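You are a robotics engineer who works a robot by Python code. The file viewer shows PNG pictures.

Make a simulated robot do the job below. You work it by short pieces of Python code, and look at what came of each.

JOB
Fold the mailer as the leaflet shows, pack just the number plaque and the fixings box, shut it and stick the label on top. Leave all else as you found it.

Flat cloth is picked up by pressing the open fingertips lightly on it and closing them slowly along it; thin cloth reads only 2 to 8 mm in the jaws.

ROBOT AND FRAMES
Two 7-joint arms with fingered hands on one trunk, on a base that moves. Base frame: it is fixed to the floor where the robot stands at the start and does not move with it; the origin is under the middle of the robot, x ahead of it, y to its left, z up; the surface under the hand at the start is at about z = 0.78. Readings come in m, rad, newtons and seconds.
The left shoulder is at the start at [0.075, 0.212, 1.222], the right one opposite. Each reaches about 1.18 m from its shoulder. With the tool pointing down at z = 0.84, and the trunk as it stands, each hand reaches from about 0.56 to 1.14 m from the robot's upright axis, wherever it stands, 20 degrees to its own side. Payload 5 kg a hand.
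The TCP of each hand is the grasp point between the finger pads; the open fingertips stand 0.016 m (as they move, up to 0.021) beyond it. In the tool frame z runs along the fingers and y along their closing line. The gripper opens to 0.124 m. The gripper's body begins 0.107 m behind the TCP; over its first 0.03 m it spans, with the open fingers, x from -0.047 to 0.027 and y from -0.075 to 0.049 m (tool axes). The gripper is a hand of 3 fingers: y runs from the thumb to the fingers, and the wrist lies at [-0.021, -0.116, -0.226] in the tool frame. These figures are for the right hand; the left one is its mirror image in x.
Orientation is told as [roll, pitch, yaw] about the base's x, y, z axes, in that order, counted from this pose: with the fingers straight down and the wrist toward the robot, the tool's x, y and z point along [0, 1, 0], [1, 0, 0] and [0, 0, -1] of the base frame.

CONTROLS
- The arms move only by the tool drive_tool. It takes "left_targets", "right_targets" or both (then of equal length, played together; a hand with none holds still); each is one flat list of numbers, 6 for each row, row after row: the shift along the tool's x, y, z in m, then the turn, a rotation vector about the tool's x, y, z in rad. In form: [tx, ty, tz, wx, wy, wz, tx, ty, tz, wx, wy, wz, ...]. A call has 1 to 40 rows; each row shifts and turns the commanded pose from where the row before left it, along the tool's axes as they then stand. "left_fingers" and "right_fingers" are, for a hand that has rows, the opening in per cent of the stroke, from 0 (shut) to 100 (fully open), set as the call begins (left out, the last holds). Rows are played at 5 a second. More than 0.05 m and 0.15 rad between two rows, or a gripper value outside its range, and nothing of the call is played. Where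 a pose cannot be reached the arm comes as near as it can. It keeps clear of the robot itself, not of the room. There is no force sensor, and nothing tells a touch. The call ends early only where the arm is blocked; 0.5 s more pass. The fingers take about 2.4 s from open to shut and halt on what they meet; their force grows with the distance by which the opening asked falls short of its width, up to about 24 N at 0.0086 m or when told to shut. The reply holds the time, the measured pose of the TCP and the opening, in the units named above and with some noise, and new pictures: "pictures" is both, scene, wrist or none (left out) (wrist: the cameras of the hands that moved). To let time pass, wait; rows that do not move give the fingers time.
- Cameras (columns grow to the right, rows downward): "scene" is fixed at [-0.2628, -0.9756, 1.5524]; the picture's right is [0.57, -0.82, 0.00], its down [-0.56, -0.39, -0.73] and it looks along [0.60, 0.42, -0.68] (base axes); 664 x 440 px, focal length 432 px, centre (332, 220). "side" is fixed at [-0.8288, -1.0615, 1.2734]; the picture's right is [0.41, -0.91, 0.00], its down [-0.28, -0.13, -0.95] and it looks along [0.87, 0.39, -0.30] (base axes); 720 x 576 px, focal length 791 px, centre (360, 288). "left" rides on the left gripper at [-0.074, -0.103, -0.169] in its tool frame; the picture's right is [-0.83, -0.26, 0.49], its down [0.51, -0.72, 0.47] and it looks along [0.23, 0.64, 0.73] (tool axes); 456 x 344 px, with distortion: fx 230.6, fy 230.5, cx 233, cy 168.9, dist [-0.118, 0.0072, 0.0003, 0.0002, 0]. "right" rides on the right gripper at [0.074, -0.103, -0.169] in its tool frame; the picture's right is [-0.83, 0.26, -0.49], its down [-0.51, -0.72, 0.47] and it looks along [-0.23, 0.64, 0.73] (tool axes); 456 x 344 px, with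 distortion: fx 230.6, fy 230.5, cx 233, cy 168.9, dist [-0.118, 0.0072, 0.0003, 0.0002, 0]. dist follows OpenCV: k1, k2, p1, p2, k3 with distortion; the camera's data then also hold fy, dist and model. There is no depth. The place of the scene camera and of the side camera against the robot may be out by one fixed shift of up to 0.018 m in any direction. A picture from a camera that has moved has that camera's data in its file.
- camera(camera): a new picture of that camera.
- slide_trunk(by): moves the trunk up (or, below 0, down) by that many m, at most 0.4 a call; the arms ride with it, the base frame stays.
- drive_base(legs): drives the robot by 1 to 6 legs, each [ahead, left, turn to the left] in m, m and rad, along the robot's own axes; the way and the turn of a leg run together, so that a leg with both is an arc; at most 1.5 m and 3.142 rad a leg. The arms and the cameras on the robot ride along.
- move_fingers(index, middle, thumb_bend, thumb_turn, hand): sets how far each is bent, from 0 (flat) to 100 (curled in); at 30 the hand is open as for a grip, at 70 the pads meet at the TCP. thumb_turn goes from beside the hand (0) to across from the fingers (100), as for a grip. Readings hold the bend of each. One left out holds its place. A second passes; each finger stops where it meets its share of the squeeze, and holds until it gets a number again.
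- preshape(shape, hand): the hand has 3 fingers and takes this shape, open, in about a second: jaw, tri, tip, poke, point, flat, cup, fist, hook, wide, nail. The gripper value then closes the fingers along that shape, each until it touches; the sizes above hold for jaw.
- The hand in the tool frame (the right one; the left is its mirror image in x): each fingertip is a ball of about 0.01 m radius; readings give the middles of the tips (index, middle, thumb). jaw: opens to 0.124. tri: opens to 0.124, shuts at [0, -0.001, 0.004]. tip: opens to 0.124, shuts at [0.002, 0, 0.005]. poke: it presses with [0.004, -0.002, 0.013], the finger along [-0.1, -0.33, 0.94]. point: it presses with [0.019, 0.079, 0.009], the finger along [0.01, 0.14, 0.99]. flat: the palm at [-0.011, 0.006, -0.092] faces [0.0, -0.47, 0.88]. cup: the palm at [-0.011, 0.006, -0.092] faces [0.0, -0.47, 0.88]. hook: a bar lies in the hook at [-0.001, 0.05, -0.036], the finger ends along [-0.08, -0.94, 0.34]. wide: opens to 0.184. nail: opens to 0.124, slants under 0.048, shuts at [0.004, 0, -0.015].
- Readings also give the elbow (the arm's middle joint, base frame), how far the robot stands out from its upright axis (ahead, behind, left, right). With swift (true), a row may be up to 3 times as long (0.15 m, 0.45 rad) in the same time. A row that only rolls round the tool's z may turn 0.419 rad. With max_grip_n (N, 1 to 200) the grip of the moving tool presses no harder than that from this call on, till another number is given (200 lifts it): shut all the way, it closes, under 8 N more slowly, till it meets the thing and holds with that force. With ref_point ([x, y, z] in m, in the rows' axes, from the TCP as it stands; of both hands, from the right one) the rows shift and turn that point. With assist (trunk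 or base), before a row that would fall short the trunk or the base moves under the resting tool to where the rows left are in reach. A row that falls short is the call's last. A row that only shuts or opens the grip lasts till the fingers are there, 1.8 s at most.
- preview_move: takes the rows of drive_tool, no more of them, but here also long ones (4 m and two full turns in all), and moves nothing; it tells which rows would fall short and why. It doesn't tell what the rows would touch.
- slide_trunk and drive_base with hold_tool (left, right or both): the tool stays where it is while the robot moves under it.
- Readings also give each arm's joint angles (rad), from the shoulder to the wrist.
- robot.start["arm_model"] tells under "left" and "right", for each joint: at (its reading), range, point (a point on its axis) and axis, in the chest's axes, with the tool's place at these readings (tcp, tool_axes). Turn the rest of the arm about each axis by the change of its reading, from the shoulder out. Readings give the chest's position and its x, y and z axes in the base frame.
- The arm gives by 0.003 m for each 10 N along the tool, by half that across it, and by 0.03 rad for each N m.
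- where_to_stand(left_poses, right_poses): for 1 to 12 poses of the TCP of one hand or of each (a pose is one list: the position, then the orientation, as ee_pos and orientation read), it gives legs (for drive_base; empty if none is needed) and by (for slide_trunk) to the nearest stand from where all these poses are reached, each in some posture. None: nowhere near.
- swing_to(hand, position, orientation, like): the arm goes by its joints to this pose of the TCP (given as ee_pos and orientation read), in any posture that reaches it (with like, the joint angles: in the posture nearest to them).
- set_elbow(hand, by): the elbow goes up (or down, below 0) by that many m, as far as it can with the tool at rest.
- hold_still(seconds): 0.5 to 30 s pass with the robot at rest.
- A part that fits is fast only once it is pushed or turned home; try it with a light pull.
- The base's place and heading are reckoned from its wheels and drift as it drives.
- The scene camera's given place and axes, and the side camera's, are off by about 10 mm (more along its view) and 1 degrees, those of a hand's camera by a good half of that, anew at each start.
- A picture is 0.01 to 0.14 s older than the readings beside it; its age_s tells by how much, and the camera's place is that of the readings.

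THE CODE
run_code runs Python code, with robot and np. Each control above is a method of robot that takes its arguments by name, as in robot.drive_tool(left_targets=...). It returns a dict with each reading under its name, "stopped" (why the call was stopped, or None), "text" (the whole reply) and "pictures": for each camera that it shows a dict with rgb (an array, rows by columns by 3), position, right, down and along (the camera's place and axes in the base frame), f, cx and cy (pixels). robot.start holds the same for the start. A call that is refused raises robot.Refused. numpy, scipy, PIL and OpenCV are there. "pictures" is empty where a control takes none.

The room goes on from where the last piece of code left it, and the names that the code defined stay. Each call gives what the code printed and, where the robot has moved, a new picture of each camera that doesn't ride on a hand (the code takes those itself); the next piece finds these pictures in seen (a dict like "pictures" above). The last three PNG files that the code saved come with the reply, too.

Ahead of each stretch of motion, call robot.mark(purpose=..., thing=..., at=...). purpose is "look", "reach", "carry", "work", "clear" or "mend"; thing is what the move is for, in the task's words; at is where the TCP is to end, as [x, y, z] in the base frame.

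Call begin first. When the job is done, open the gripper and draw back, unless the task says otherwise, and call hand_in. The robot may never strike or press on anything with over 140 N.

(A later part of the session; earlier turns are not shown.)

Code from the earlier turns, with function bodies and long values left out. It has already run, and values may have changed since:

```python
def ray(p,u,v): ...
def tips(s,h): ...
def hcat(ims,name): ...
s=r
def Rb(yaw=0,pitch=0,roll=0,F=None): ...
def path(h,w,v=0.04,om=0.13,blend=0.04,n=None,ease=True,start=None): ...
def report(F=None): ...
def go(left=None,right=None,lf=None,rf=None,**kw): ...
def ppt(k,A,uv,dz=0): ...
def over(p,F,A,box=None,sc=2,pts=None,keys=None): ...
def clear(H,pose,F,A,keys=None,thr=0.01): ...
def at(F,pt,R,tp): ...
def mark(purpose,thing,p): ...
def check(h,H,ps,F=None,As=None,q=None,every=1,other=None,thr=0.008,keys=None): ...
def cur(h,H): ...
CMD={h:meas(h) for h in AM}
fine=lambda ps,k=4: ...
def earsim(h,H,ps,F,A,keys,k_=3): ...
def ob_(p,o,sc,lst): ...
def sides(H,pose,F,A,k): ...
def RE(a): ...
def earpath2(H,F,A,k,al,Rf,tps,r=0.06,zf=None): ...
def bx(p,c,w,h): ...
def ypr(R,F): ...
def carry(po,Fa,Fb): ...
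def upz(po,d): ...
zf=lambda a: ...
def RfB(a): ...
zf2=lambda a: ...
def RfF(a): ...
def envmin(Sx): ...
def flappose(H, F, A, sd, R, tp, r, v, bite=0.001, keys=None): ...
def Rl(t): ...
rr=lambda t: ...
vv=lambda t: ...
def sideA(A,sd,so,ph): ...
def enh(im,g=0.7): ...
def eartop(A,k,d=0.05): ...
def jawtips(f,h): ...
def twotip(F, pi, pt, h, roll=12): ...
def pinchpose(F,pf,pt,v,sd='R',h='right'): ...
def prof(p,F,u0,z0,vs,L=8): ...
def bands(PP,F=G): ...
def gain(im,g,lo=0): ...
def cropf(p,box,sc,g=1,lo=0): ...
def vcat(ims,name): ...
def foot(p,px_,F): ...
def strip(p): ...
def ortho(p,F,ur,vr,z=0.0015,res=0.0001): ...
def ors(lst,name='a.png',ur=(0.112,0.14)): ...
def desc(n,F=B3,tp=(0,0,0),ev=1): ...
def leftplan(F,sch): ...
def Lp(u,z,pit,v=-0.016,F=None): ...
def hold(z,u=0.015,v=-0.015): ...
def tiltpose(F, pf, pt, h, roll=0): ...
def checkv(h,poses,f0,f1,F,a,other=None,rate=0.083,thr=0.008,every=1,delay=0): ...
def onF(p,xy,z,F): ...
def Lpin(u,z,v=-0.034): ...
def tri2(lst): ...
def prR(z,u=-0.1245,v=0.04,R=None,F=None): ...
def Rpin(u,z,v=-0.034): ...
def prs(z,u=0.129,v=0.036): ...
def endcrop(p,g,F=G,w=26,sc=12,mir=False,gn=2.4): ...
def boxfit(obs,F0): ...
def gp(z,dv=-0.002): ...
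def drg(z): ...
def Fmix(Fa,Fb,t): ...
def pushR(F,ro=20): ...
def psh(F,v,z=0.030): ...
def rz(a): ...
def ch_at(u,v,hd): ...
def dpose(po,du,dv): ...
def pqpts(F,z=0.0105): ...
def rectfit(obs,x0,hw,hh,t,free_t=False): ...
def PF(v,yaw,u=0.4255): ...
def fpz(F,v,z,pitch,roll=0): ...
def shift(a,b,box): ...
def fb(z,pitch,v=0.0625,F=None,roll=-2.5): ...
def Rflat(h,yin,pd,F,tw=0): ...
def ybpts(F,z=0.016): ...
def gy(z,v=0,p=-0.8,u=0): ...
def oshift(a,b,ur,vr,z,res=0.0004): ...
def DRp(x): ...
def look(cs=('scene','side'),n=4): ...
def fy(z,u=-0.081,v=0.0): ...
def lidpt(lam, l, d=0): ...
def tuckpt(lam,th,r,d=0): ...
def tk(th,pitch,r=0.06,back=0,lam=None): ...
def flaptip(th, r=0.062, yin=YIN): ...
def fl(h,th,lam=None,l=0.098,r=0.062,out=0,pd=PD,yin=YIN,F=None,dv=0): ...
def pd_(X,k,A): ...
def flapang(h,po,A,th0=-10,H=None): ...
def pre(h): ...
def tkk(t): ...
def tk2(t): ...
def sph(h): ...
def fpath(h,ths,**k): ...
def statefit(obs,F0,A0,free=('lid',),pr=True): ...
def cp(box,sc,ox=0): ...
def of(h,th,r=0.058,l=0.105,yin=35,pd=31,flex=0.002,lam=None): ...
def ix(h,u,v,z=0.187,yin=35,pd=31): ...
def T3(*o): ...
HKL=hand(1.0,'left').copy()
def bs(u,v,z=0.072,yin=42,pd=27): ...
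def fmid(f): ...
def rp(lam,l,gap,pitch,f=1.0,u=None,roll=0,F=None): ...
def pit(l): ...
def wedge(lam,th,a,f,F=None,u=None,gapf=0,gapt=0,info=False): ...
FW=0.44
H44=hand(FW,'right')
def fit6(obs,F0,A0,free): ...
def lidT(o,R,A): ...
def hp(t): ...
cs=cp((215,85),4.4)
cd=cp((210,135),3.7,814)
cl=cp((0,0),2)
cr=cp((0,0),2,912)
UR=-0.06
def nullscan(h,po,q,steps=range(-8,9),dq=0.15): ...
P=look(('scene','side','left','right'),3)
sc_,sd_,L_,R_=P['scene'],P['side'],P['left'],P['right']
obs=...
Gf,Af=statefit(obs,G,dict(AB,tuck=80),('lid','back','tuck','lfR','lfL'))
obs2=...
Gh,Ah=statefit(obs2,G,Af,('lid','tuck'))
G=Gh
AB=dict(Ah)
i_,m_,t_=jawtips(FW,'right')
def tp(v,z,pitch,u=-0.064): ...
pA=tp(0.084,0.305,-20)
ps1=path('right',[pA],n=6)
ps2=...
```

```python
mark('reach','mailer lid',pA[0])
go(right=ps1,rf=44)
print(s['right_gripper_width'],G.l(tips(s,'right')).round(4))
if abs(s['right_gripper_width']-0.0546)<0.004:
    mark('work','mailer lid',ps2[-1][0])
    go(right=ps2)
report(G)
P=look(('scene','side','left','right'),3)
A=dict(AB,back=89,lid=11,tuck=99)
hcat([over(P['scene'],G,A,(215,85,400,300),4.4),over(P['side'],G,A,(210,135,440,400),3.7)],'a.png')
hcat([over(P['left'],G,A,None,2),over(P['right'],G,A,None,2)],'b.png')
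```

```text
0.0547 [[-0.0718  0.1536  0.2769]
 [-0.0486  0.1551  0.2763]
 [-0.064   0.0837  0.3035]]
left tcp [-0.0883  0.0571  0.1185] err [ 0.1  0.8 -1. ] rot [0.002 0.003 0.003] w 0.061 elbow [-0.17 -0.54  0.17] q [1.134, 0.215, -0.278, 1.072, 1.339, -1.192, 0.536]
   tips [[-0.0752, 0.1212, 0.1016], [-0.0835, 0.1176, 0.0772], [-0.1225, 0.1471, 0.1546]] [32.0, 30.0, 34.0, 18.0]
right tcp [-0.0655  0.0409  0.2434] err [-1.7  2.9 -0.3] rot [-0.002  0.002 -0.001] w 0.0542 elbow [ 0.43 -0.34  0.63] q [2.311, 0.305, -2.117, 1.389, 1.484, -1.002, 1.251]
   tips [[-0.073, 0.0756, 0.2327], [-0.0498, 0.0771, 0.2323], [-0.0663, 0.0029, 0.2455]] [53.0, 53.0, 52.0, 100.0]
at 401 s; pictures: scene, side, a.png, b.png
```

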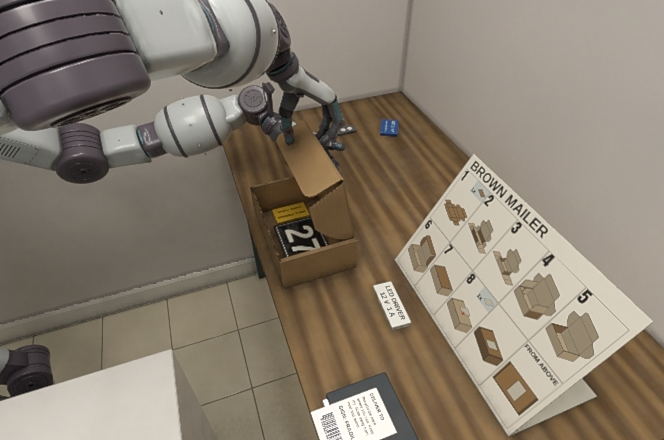

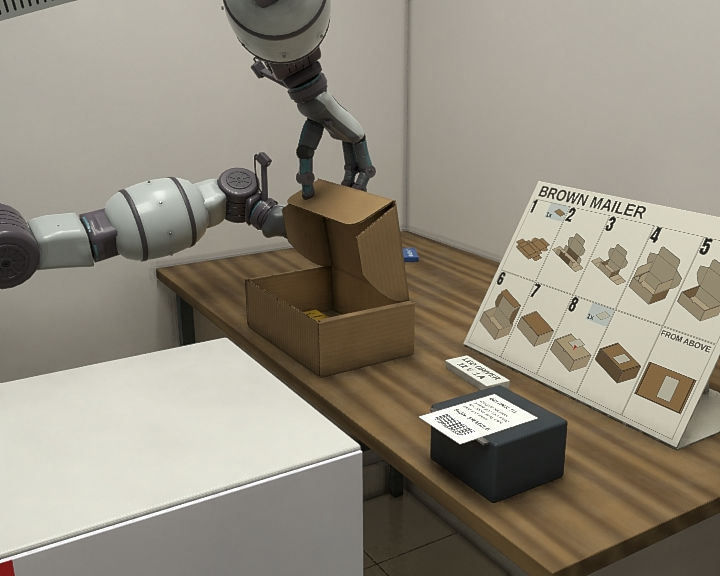

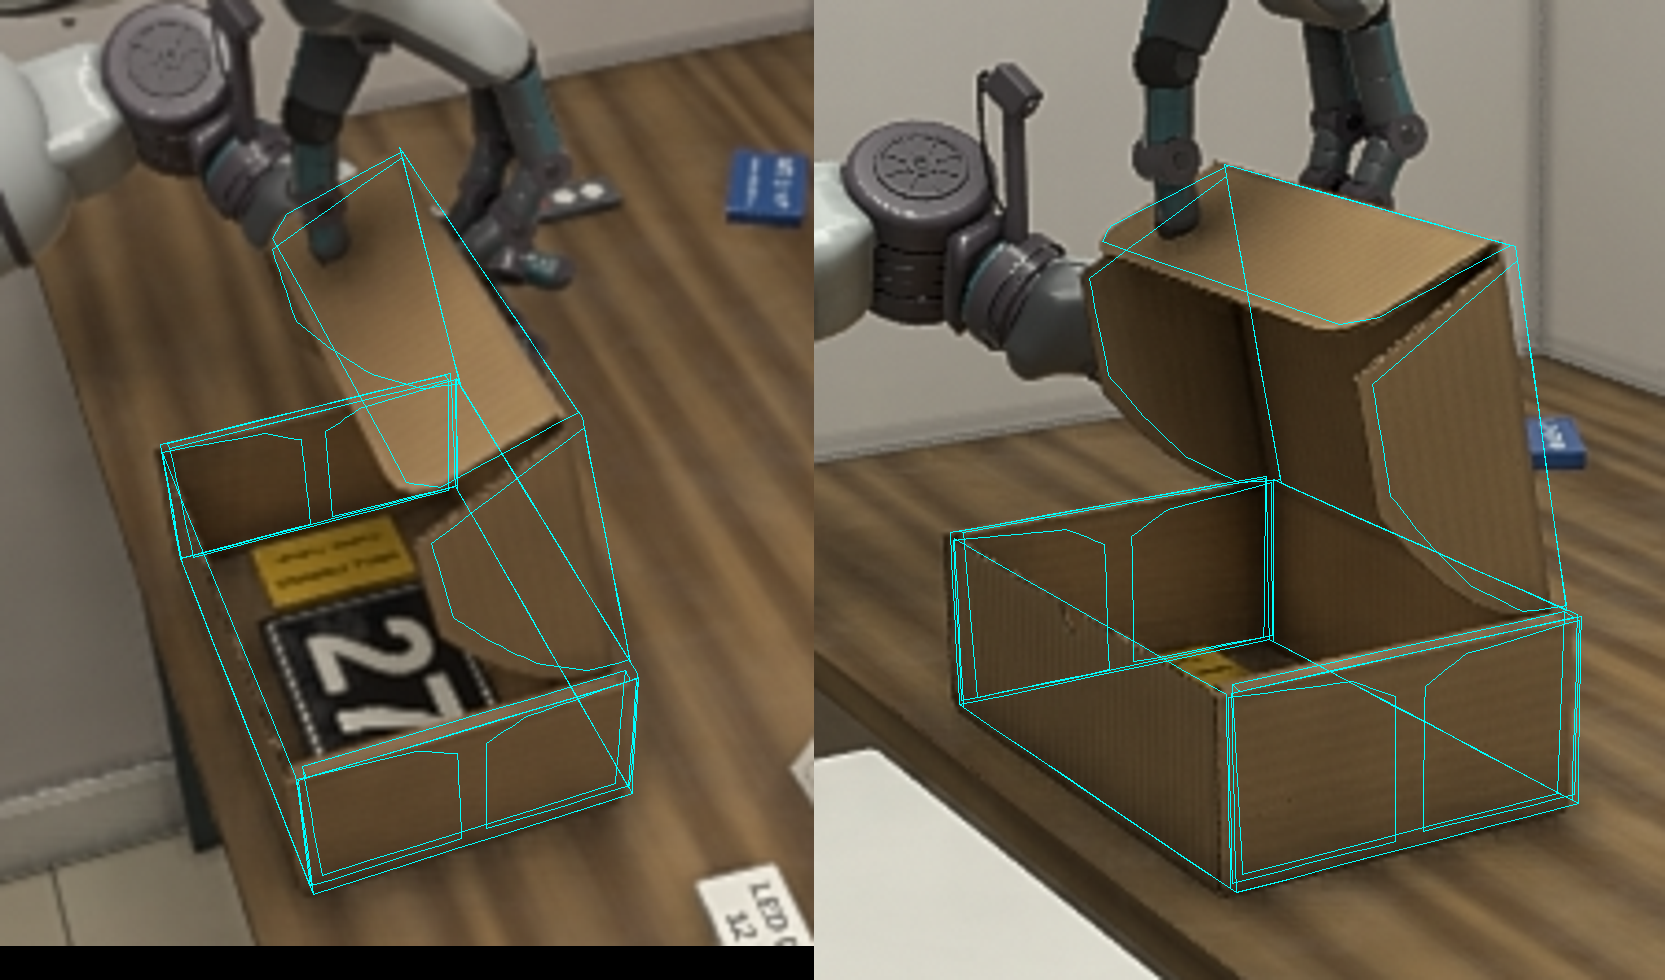

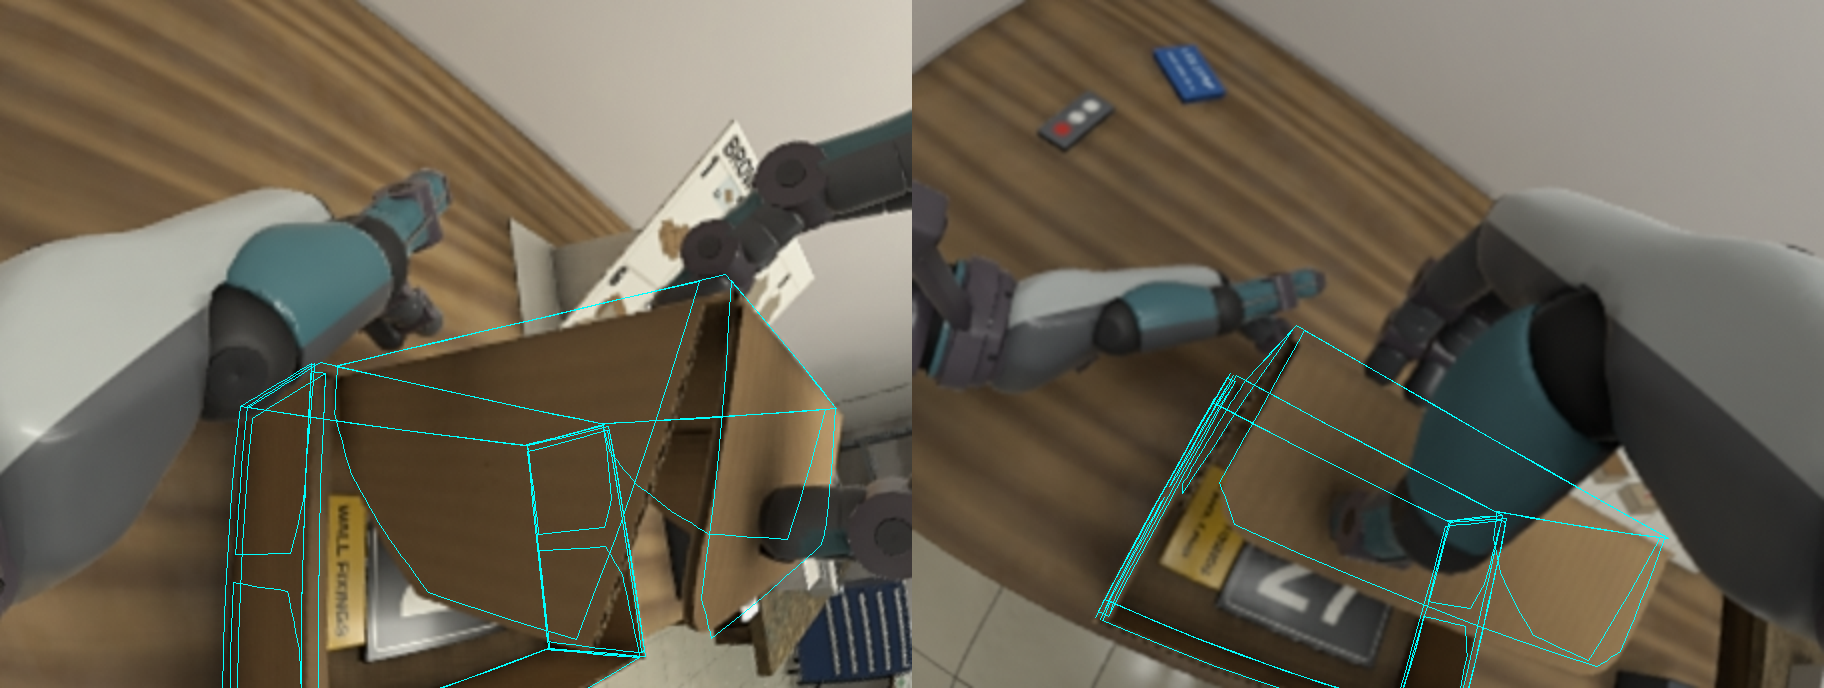

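```python
seq=[(15,99,0.024),(20,99,0.025),(27,99.5,0.027),(35,100,0.029),(40,100.5,0.031),(45,101,0.032)]
ps=path('right',[wedge(*x,FW) for x in seq],v=0.012,blend=0.004)
pl=path('left',[bs(-0.082,0.0995,0.077)],n=6)
print(len(ps))
_=check('left',HKL,pl,G,dict(AB,back=91.5,lid=15,tuck=99),every=2)
mark('work','mailer lid',ps[-1][0])
go(right=ps,left=pl)
report(G)
P=look(('scene','side','left','right'),3)
A=dict(AB,back=91,lid=44,tuck=101,lfL=90,lfR=90)
hcat([over(P['scene'],G,A,(215,85,400,300),4.4),over(P['side'],G,A,(210,135,440,400),3.7)],'a.png')
hcat([over(P['left'],G,A,None,2),over(P['right'],G,A,None,2)],'b.png')
```

```text
10
0  m0.62 q [ 1.1  0.2 -0.3  1.1  1.3 -1.2  0.5] el [-0.18 -0.54  0.16] {}
2  m0.63 q [ 1.1  0.2 -0.3  1.2  1.3 -1.2  0.6] el [-0.18 -0.55  0.15] {}
4  m0.63 q [ 1.1  0.2 -0.3  1.2  1.3 -1.2  0.6] el [-0.18 -0.56  0.14] {'back': (2, 9, 'out')}
5  m0.64 q [ 1.1  0.2 -0.3  1.2  1.3 -1.2  0.6] el [-0.18 -0.57  0.14] {'back': (1, 9, 'out'), 'lid': (7, 13, 'out')}
left tcp [-0.0818  0.0406  0.1179] err [ 1.4  2.2 -0.6] rot [0.003 0.003 0.   ] w 0.061 elbow [-0.18 -0.56  0.14] q [1.061, 0.229, -0.274, 1.199, 1.293, -1.147, 0.627]
   tips [[-0.0721, 0.1053, 0.101], [-0.0803, 0.1013, 0.0767], [-0.1208, 0.1286, 0.1541]] [32.0, 30.0, 34.0, 18.0]
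right tcp [-0.064  -0.0355  0.1842] err [-0.2  1.3 -0.7] rot [-0.001  0.001 -0.002] w 0.0547 elbow [ 0.47 -0.35  0.58] q [2.222, 0.382, -2.166, 1.876, 0.56, -1.237, 2.011]
   tips [[-0.0722, 0.0012, 0.1924], [-0.0482, 0.0015, 0.1919], [-0.0649, -0.0699, 0.1678]] [52.0, 52.0, 53.0, 100.0]
at 404 s; pictures: scene, side, a.png, b.png
```

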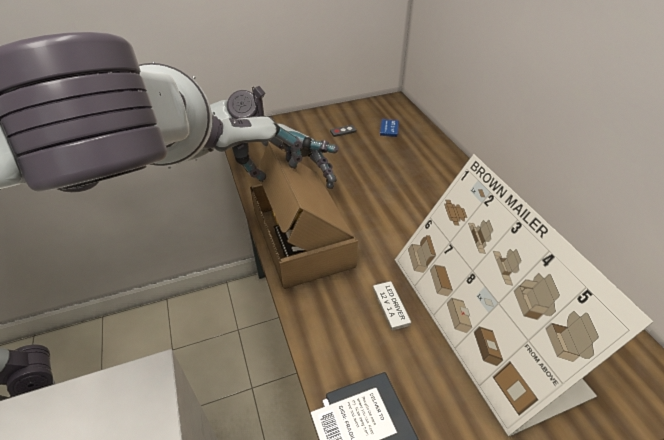

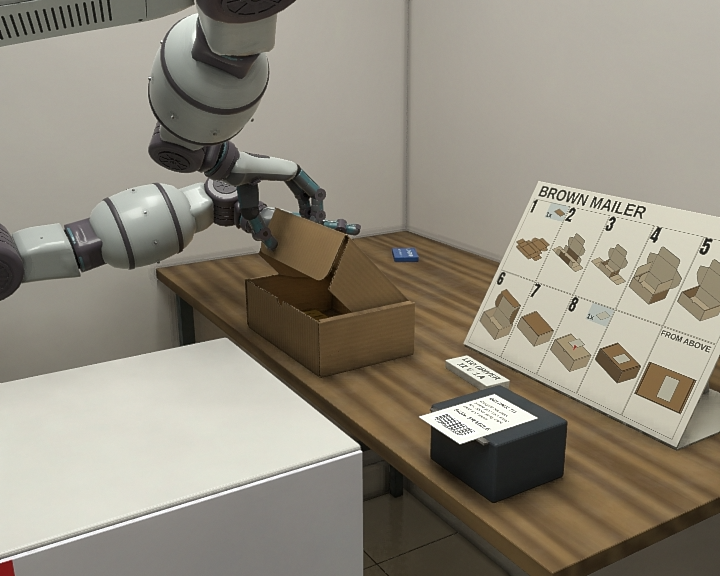

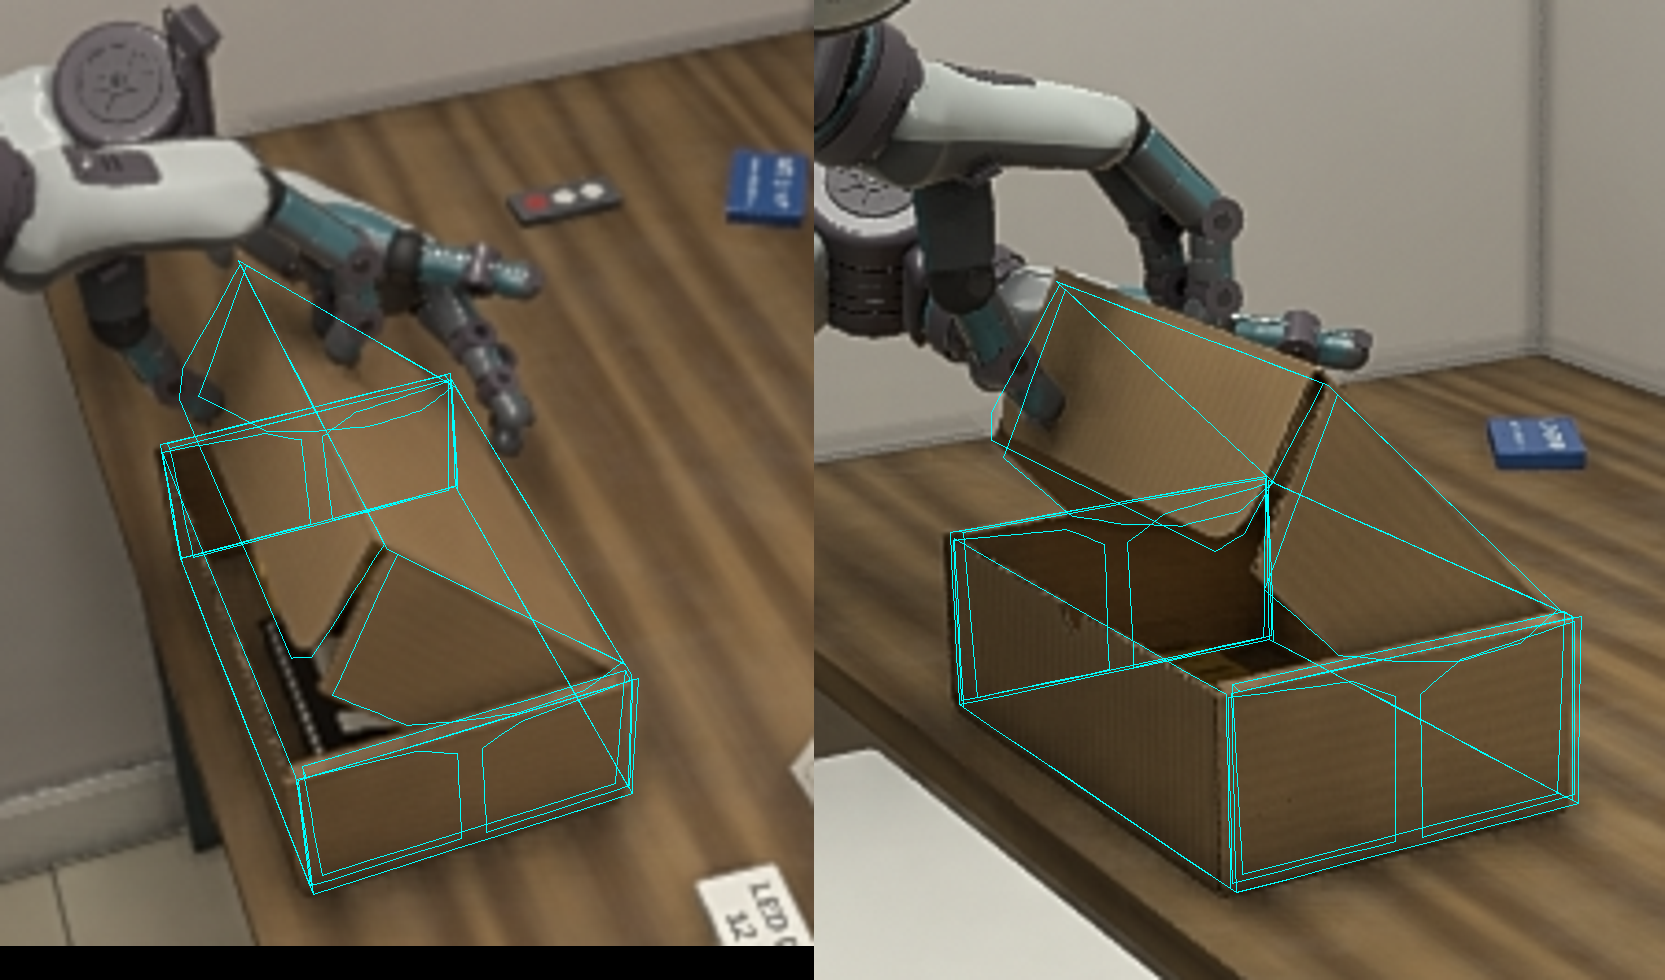

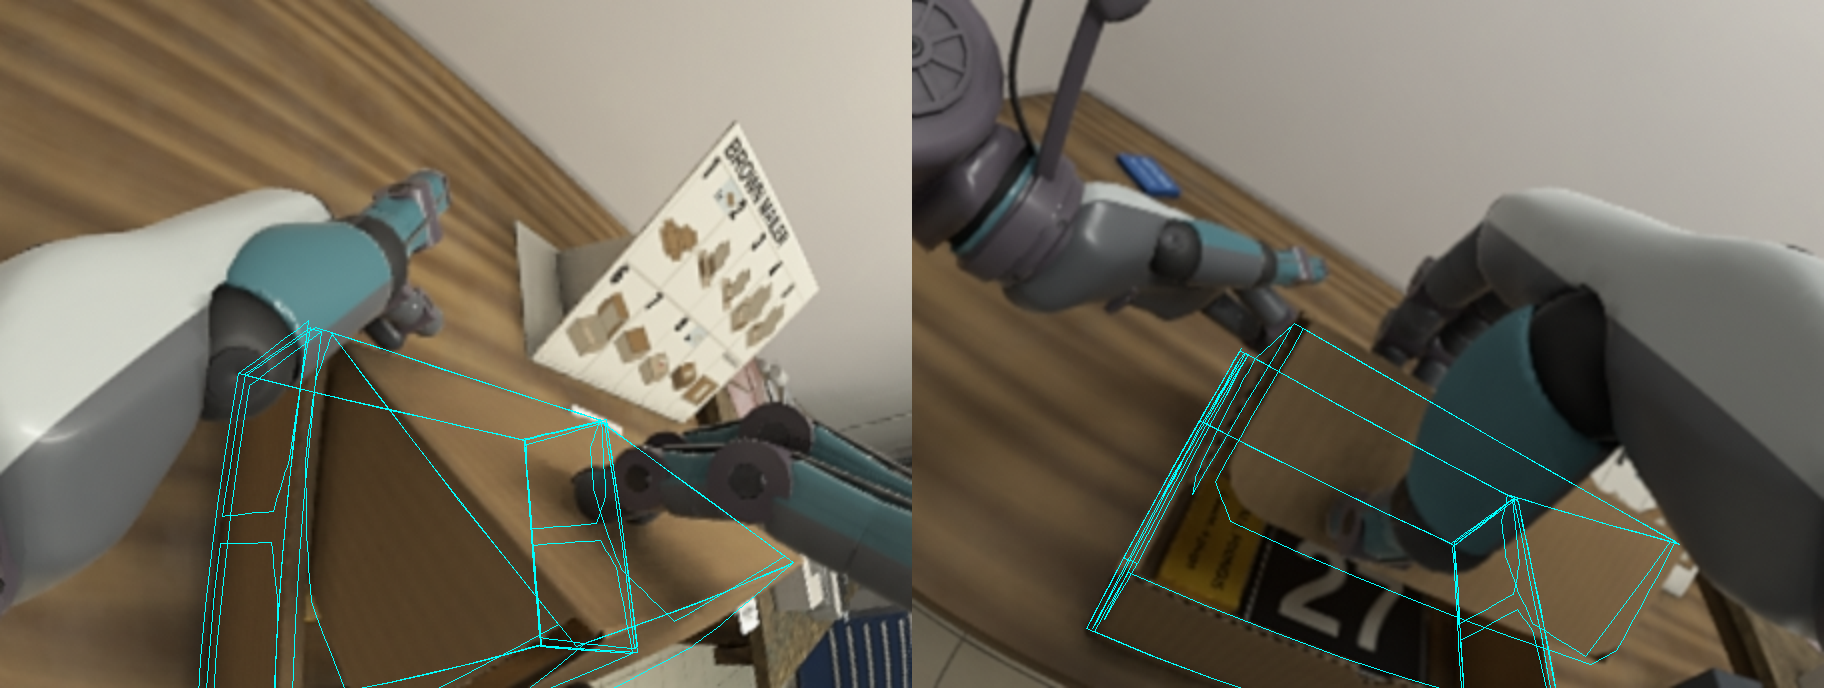

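```python
hcat([cropf(P['scene'],(235,130,375,295),6,1.4),cropf(P['side'],(235,195,425,385),5,1.4)],'a.png')
hcat([cropf(P['left'],(100,130,456,344),2.5,1.6),cropf(P['right'],(60,130,420,344),2.5,1.6)],'b.png')
```

```text
at 404 s; pictures: a.png, b.png
```

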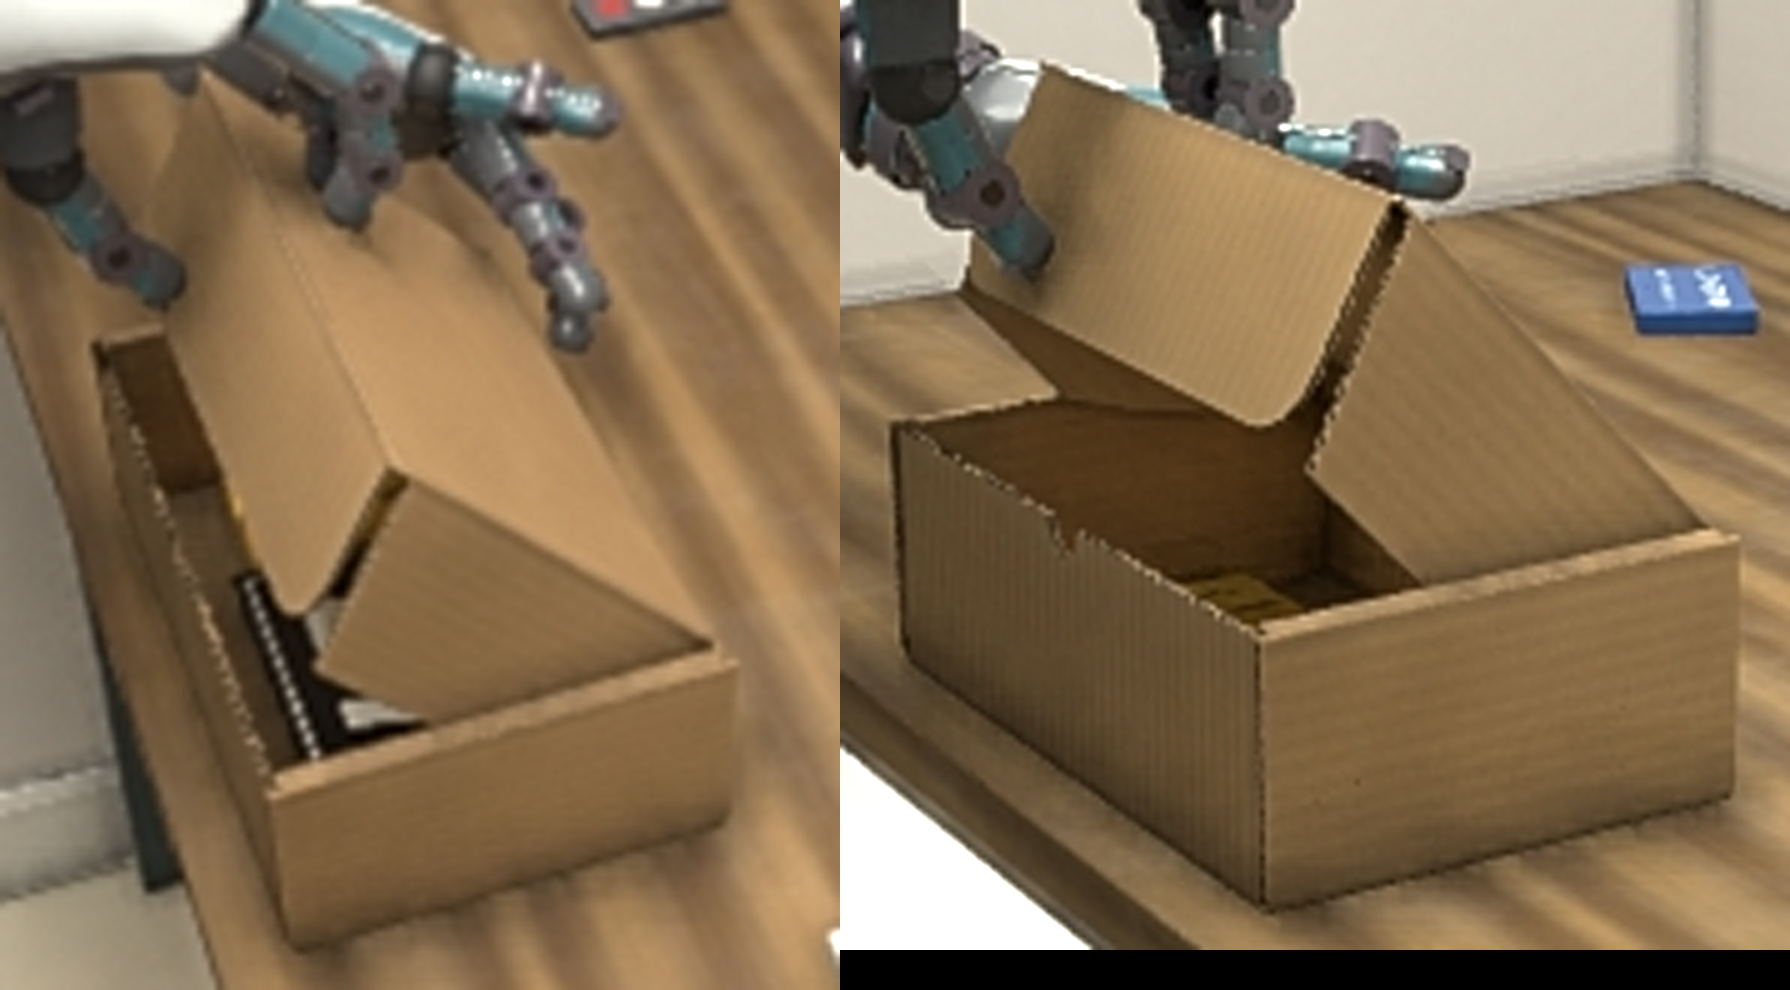

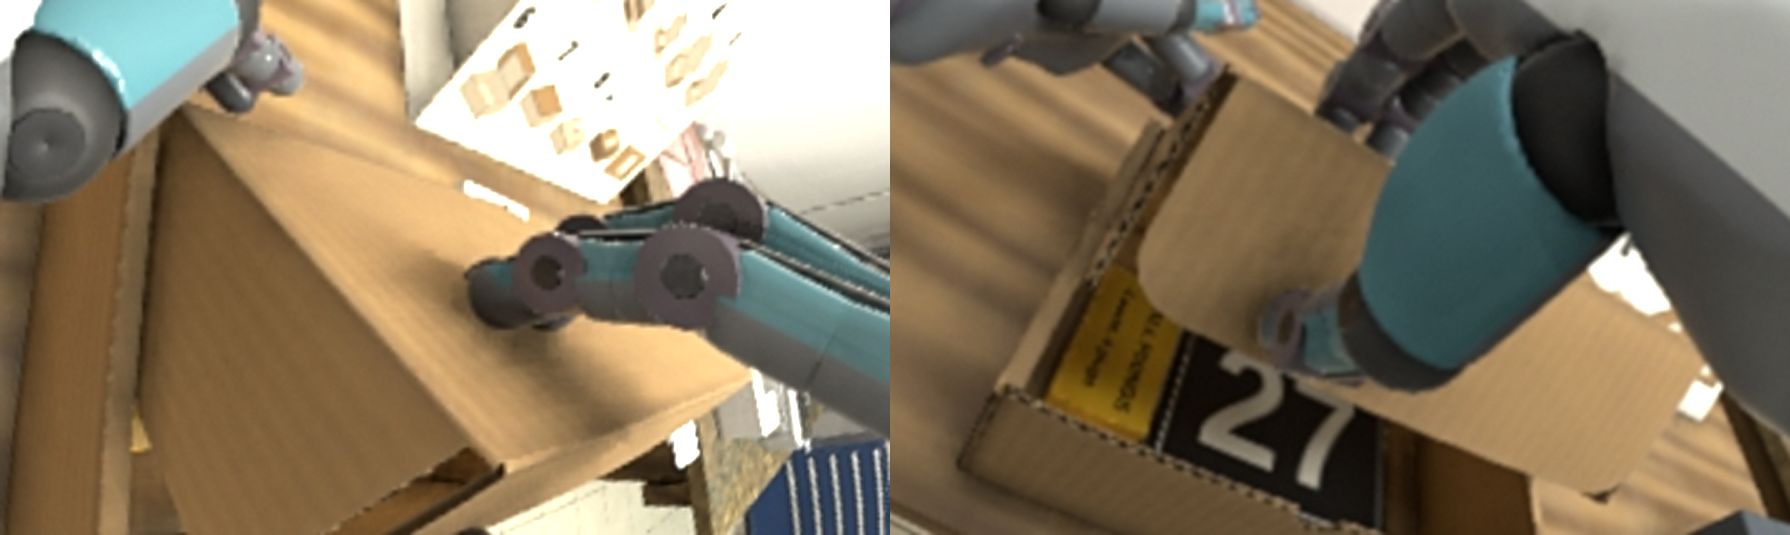

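```python
sc_,sd_,L_,R_=P['scene'],P['side'],P['left'],P['right']
c1=cp((235,130),6); c2=cp((235,195),5,840)
obs=[(sd_,'box',(-1,-1,1),c2(890,424)),(sd_,'box',(-1,-1,0),c2(906,655)),(sd_,'box',(1,-1,1),c2(1262,640)),(sd_,'box',(1,-1,0),c2(1267,908)),(sd_,'box',(1,1,1),c2(1739,540)),(sd_,'box',(1,1,0),c2(1731,797)),
(sd_,'tuck',(0.118,0.343),c2(1396,200)),(sd_,'tuck',(-0.118,0.343),c2(1043,62)),(sd_,'tuck',(0.103,0.424),c2(1250,428)),(sd_,'lfR',(0.202,0.308),c2(1310,470)),(sd_,'lfL',(-0.202,0.308),c2(960,290)),
(sc_,'box',(-1,-1,1),c1(92,343)),(sc_,'box',(1,-1,1),c1(275,795)),(sc_,'box',(1,-1,0),c1(296,948)),(sc_,'box',(1,1,0),c1(724,822)),(sc_,'box',(1,1,1),c1(737,663)),(sc_,'tuck',(0.118,0.343),c1(393,467)),(sc_,'tuck',(-0.118,0.343),c1(203,70)),(sc_,'lfR',(0.202,0.308),c1(318,675)),(sc_,'tuck',(0.103,0.424),c1(288,610))]
Gf2,Af2=statefit(obs,G,A,('lid','back','tuck','lfR','lfL'))
print('crease',ppt('tuck',Af2,(0,0.343)).round(4),'edge',ppt('tuck',Af2,(0,0.424)).round(4))
for lam in (55,58,60,62,65,70,80,90): print(lam,ppt('tuck',dict(Af2,lid=lam-(Af2['back']-90)),(0,0.424)).round(4))
for x in [(45,101,0.032),(50,101,0.035),(55,101,0.039),(60,101,0.043),(64,101,0.046),(68,100,0.05),(72,97,0.055),(76,94,0.06),(80,91,0.064)]: print(x,wedge(*x,FW,info=True)[1:])
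```

```text
[ 1.271000e-01 -7.330000e-02  8.378000e-01  3.626150e+01  9.503680e+01
  1.088401e+02  8.410010e+01  9.283900e+01] ('lid', 'back', 'tuck', 'lfR', 'lfL') 
 [[0.1, 0.6], [-0.6, 0.8], [-0.4, 1.3], [-0.1, 1.5], [-0.0, 0.6], [0.8, -0.2], [-1.1, -0.8], [0.3, 0.2], [1.0, -0.0], [0.1, 1.1], [-0.3, 1.2], [0.5, -0.9], [-0.3, 0.1], [-0.2, 0.4], [1.4, -0.8], [0.5, -0.3], [0.3, -2.7], [0.5, 0.2], [-0.2, -0.2], [-1.1, -0.8]]
crease [ 0.     -0.0305  0.2159] edge [ 0.     -0.0708  0.1456]
55 [ 0.     -0.0798  0.1082]
58 [ 0.     -0.0806  0.0998]
60 [ 0.     -0.0808  0.0942]
62 [ 0.     -0.0809  0.0886]
65 [ 0.     -0.0806  0.0801]
70 [ 0.     -0.0791  0.0661]
80 [ 0.     -0.0726  0.0388]
90 [ 0.     -0.0615  0.013 ]
(45, 101, 0.032) (0.0541, np.float64(19.9), array([-0.0638, -0.0713,  0.1691]), array([-0.0713,  0.1691]))
(50, 101, 0.035) (0.0523, np.float64(22.0), array([-0.0638, -0.0769,  0.1565]), array([-0.0769,  0.1565]))
(55, 101, 0.039) (0.0495, np.float64(23.0), array([-0.0638, -0.081 ,  0.1445]), array([-0.081 ,  0.1445]))
(60, 101, 0.043) (0.0461, np.float64(23.6), array([-0.0638, -0.0842,  0.1328]), array([-0.0842,  0.1328]))
(64, 101, 0.046) (0.0431, np.float64(24.1), array([-0.0638, -0.0861,  0.1236]), array([-0.0861,  0.1236]))
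(68, 100, 0.05) (0.0375, np.float64(21.9), array([-0.0638, -0.0876,  0.1172]), array([-0.0876,  0.1172]))
(72, 97, 0.055) (0.0268, np.float64(15.4), array([-0.0638, -0.089 ,  0.1164]), array([-0.089 ,  0.1164]))
(76, 94, 0.06) (0.0114, np.float64(5.9), array([-0.0638, -0.0891,  0.12  ]), array([-0.0891,  0.12  ]))
Traceback (most recent call last):
  File "code300", line 10, in <module>
    for x in [(45,101,0.032),(50,101,0.035),(55,101,0.039),(60,101,0.043),(64,101,0.046),(68,100,0.05),(72,97,0.055),(76,94,0.06),(80,91,0.064)]: print(x,wedge(*x,FW,info=True)[1:])
                                                                                                                                                          ~~~~~^^^^^^^^^^^^^^^^^
  File "code275", line 8, in wedge
    r=brentq(lambda r:np.linalg.norm(tuckpt(lam,th,r,-(RB+gapt))-Pf)-D,0.0,0.2)
ValueError: f(a) and f(b) must have different signs
at 404 s; pictures: none, as the robot has not moved
```

```python
seq=[(50,101,0.035),(55,101,0.039),(60,101,0.042)]
ps=[CMD['right']]+path('right',[wedge(*x,FW) for x in seq],v=0.01,blend=0.004)
pl=path('left',[bs(-0.082,0.0920,0.077)],n=3)
print(len(ps))
_=check('left',HKL,pl,G,dict(AB,back=95,lid=40,tuck=108),every=2)
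mark('work','mailer lid',ps[-1][0])
go(right=ps,left=pl)
report(G)
P=look(('scene','side','left','right'),3)
hcat([cropf(P['scene'],(235,130,375,295),6,1.4),cropf(P['side'],(235,195,425,385),5,1.4)],'a.png')
hcat([cropf(P['left'],(100,130,456,344),2.5,1.6),cropf(P['right'],(60,130,420,344),2.5,1.6)],'b.png')
```

```text
7
0  m0.64 q [ 1.1  0.2 -0.3  1.2  1.3 -1.2  0.6] el [-0.18 -0.57  0.14] {'back': (3, 9, 'out'), 'soL': (8, 2, 'out')}
2  m0.64 q [ 1.   0.2 -0.3  1.2  1.3 -1.2  0.6] el [-0.18 -0.57  0.14] {'back': (-2, 9, 'out'), 'lid': (7, 9, 'in'), 'soL': (5, 3, 'in'), 'stL': (8, 2, 'out')}
left tcp [-0.0803  0.0331  0.1186] err [2.9 2.3 0.1] rot [0.003 0.003 0.   ] w 0.061 elbow [-0.18 -0.57  0.14] q [1.045, 0.236, -0.274, 1.23, 1.29, -1.148, 0.644]
   tips [[-0.0706, 0.0978, 0.1017], [-0.0788, 0.0938, 0.0774], [-0.1193, 0.1211, 0.1548]] [32.0, 30.0, 34.0, 18.0]
right tcp [-0.0641 -0.0498  0.1507] err [-0.3  1.6  0.1] rot [ 0.003  0.002 -0.   ] w 0.0537 elbow [ 0.46 -0.34  0.55] q [2.161, 0.361, -2.201, 1.906, 0.405, -1.328, 2.114]
   tips [[-0.0723, -0.0145, 0.1621], [-0.0484, -0.0135, 0.1616], [-0.0655, -0.084, 0.1306]] [52.0, 52.0, 53.0, 100.0]
at 406 s; pictures: scene, side, a.png, b.png
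```

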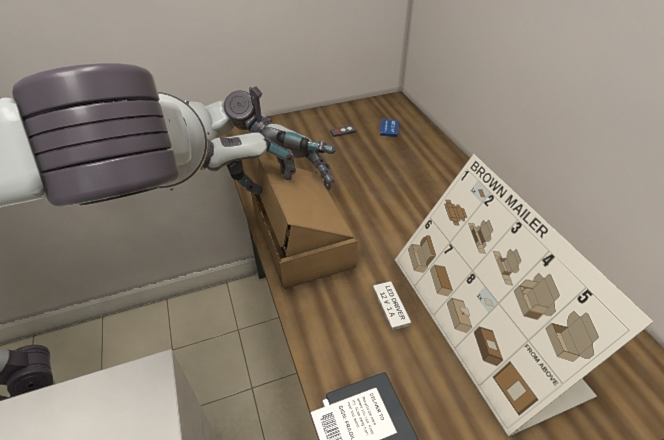

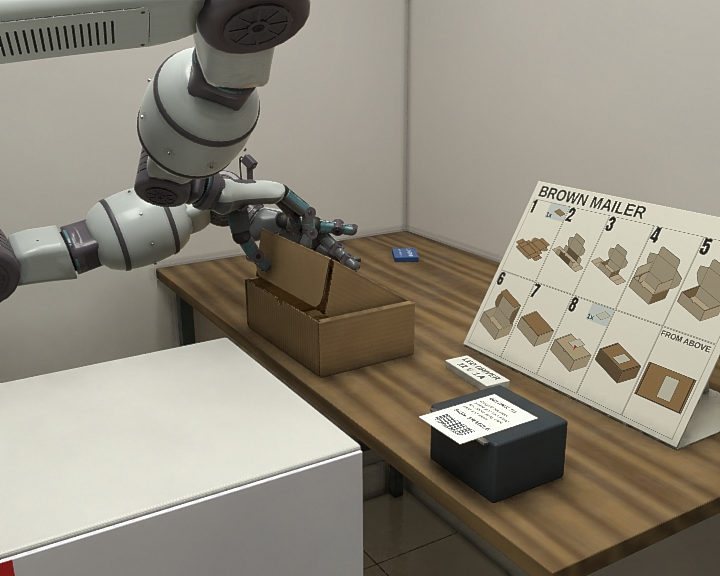

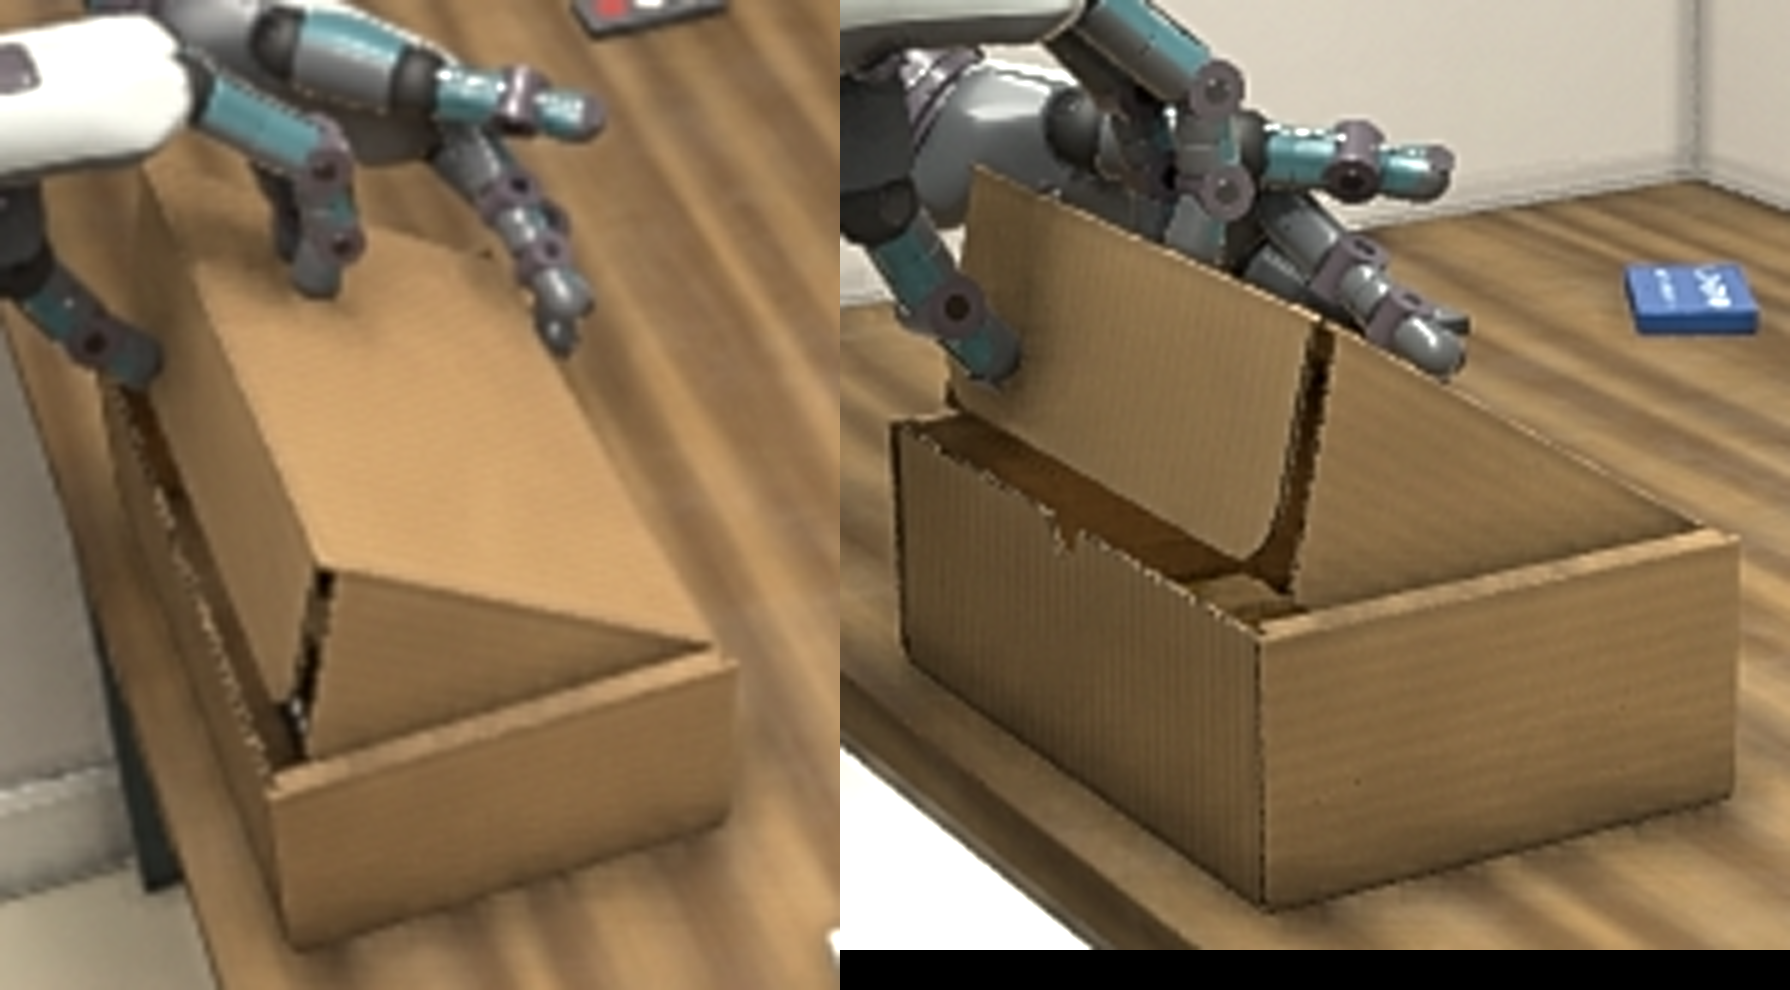

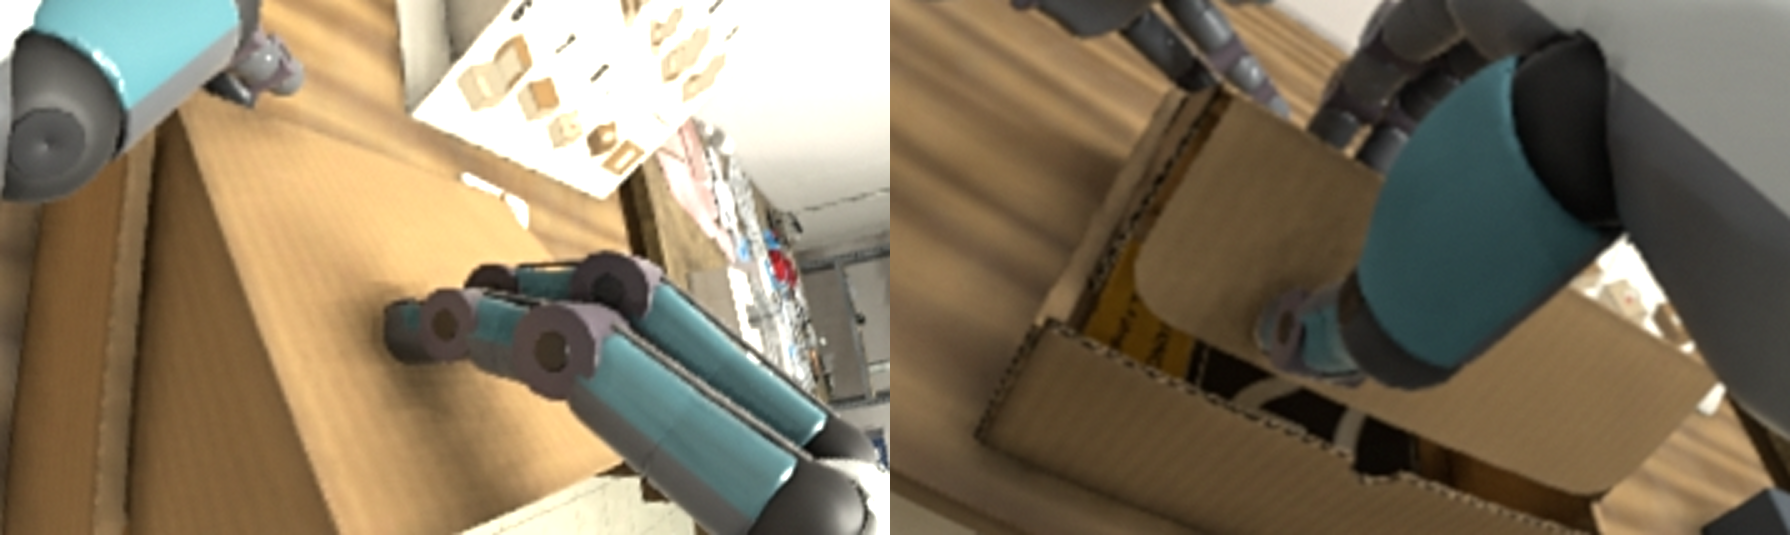

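```python
sc_,sd_,L_,R_=P['scene'],P['side'],P['left'],P['right']
obs=[(sd_,'box',(-1,-1,1),c2(890,424)),(sd_,'box',(-1,-1,0),c2(906,655)),(sd_,'box',(1,-1,1),c2(1262,640)),(sd_,'box',(1,-1,0),c2(1267,908)),(sd_,'box',(1,1,1),c2(1739,540)),(sd_,'box',(1,1,0),c2(1731,797)),
(sd_,'tuck',(0.118,0.343),c2(1318,320)),(sd_,'tuck',(-0.118,0.343),c2(975,165)),(sd_,'tuck',(0.103,0.424),c2(1238,558)),(sd_,'lfR',(0.202,0.308),c2(1292,595)),(sd_,'lfL',(-0.202,0.308),c2(947,403)),
(sc_,'box',(1,-1,1),c1(275,795)),(sc_,'box',(1,-1,0),c1(296,948)),(sc_,'box',(1,1,0),c1(724,822)),(sc_,'box',(1,1,1),c1(737,663)),(sc_,'tuck',(0.118,0.343),c1(320,562)),(sc_,'tuck',(-0.118,0.343),c1(138,168)),(sc_,'lfR',(0.202,0.308),c1(305,765)),(sc_,'tuck',(0.103,0.424),c1(279,702))]
Gf2,Af2=statefit(obs,G,dict(Af2,lid=52),('lid','back','tuck','lfR','lfL'))
print('crease',ppt('tuck',Af2,(0,0.343)).round(4),'edge',ppt('tuck',Af2,(0,0.424)).round(4))
# direct triangulation of the tuck edge line and of the front wall's top line from the two fixed cameras
def plane(p,a,b):
    da,db=[np.array(ray(p,*x)) for x in (a,b)]; da=da[1] if da.ndim==2 else da; db=db[1] if db.ndim==2 else db
    n=np.cross(da,db); return n/np.linalg.norm(n),np.array(p['position'])
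def line_at(pls,F,u):
    A_=[n for n,c in pls]+[F.u]; b_=[n@c for n,c in pls]+[F.u@F.w((u,0,0))]
    return F.l(np.linalg.lstsq(np.array(A_),np.array(b_),rcond=None)[0]).round(4)
e=[plane(sd_,c2(970,413),c2(1225,553)),plane(sc_,c1(160,420),c1(275,698))]
w=[plane(sd_,c2(915,432),c2(1255,632)),plane(sc_,c1(125,420),c1(273,785))]
for u in (-0.09,0.09): print(line_at(e,Gf2,u),line_at(w,Gf2,u))
```

```text
[ 1.274000e-01 -7.330000e-02  8.097000e-01  5.173520e+01  9.467550e+01
  1.105021e+02  8.450230e+01  9.177400e+01] ('lid', 'back', 'tuck', 'lfR', 'lfL') 
 [[0.2, 0.6], [-0.5, 0.8], [-0.3, 1.4], [-0.0, 1.6], [0.1, 0.7], [1.0, -0.2], [-1.4, -0.7], [-0.0, 0.2], [0.4, 0.7], [0.2, 2.0], [-0.4, 1.0], [-0.3, 0.2], [-0.1, 0.5], [1.5, -0.7], [0.5, -0.2], [-0.2, -2.4], [1.2, -1.5], [0.3, -1.3], [-0.7, -1.3]]
crease [ 0.     -0.059   0.1827] edge [ 0.     -0.0774  0.1038]
[-0.09   -0.0789  0.1035] [-0.09   -0.0901  0.0928]
[ 0.09   -0.0779  0.1042] [ 0.09   -0.0881  0.0915]
at 406 s; pictures: none, as the robot has not moved
```

```python
fm=fmid(FW)
def fp(v,z,pitch,u=None): return at(G,(UR if u is None else u,v,z),Rb(0,pitch,0,G),fm)
wp=[wedge(64,100.5,0.045,FW),wedge(69,100,0.048,FW),fp(-0.0275,0.1345,22),fp(-0.036,0.121,20.5),fp(-0.038,0.103,20)]
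ps=path('right',wp,v=0.008,blend=0.003)
for p in ps: print(G.l(p[0]+p[1]@t_).round(4),G.l(p[0]+p[1]@fm).round(4),ypr(p[1],G),clear(H44,p,G,dict(AB,back=94,lid=60),keys=['front','soL'],thr=0.015))
_=check('right',H44,ps,other=cur('left',HKL),every=3)
```

```text
[-0.0638 -0.0855  0.1277] [-0.06   -0.0167  0.1576] [ 0.  24.8 -0. ] {}
[-0.0638 -0.087   0.1207] [-0.06   -0.0184  0.1508] [-0. 25.  0.] {}
[-0.0638 -0.0884  0.1135] [-0.06   -0.02    0.1441] [ 0.  25.4 -0. ] {'front': (14, 29, 'in')}
[-0.0638 -0.0938  0.1095] [-0.06   -0.0245  0.1379] [ 0.  23.5 -0. ] {'front': (10, 29, 'out')}
[-0.0638 -0.0994  0.1056] [-0.06   -0.0292  0.1318] [ 0.  21.7 -0. ] {'front': (8, 29, 'out')}
[-0.0638 -0.1037  0.1002] [-0.06   -0.0332  0.1255] [ 0. 21. -0.] {'front': (7, 29, 'out')}
[-0.0638 -0.107   0.0942] [-0.06   -0.0362  0.1188] [ 0.  20.4  0. ] {'front': (7, 29, 'out')}
[-0.0638 -0.1079  0.0873] [-0.06   -0.037   0.1116] [-0.  20.2  0. ] {'front': (7, 29, 'out')}
[-0.0638 -0.1086  0.0817] [-0.06   -0.0377  0.1059] [ 0.  20.1  0. ] {'front': (8, 29, 'out')}
[-0.0638 -0.109   0.0789] [-0.06  -0.038  0.103] [-0. 20.  0.] {'front': (8, 29, 'out')}
0  m0.36 q [ 2.2  0.4 -2.2  1.9  0.4 -1.3  2.1] el [ 0.46 -0.34  0.55] {}
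3  m0.35 q [ 2.1  0.4 -2.2  1.9  0.4 -1.3  2.1] el [ 0.46 -0.33  0.54] {}
6  m0.36 q [ 2.1  0.4 -2.2  1.9  0.4 -1.3  2.1] el [ 0.46 -0.33  0.53] {}
9  m0.35 q [ 2.1  0.3 -2.2  1.9  0.4 -1.3  2.1] el [ 0.46 -0.33  0.52] {}
at 406 s; pictures: none, as the robot has not moved
```

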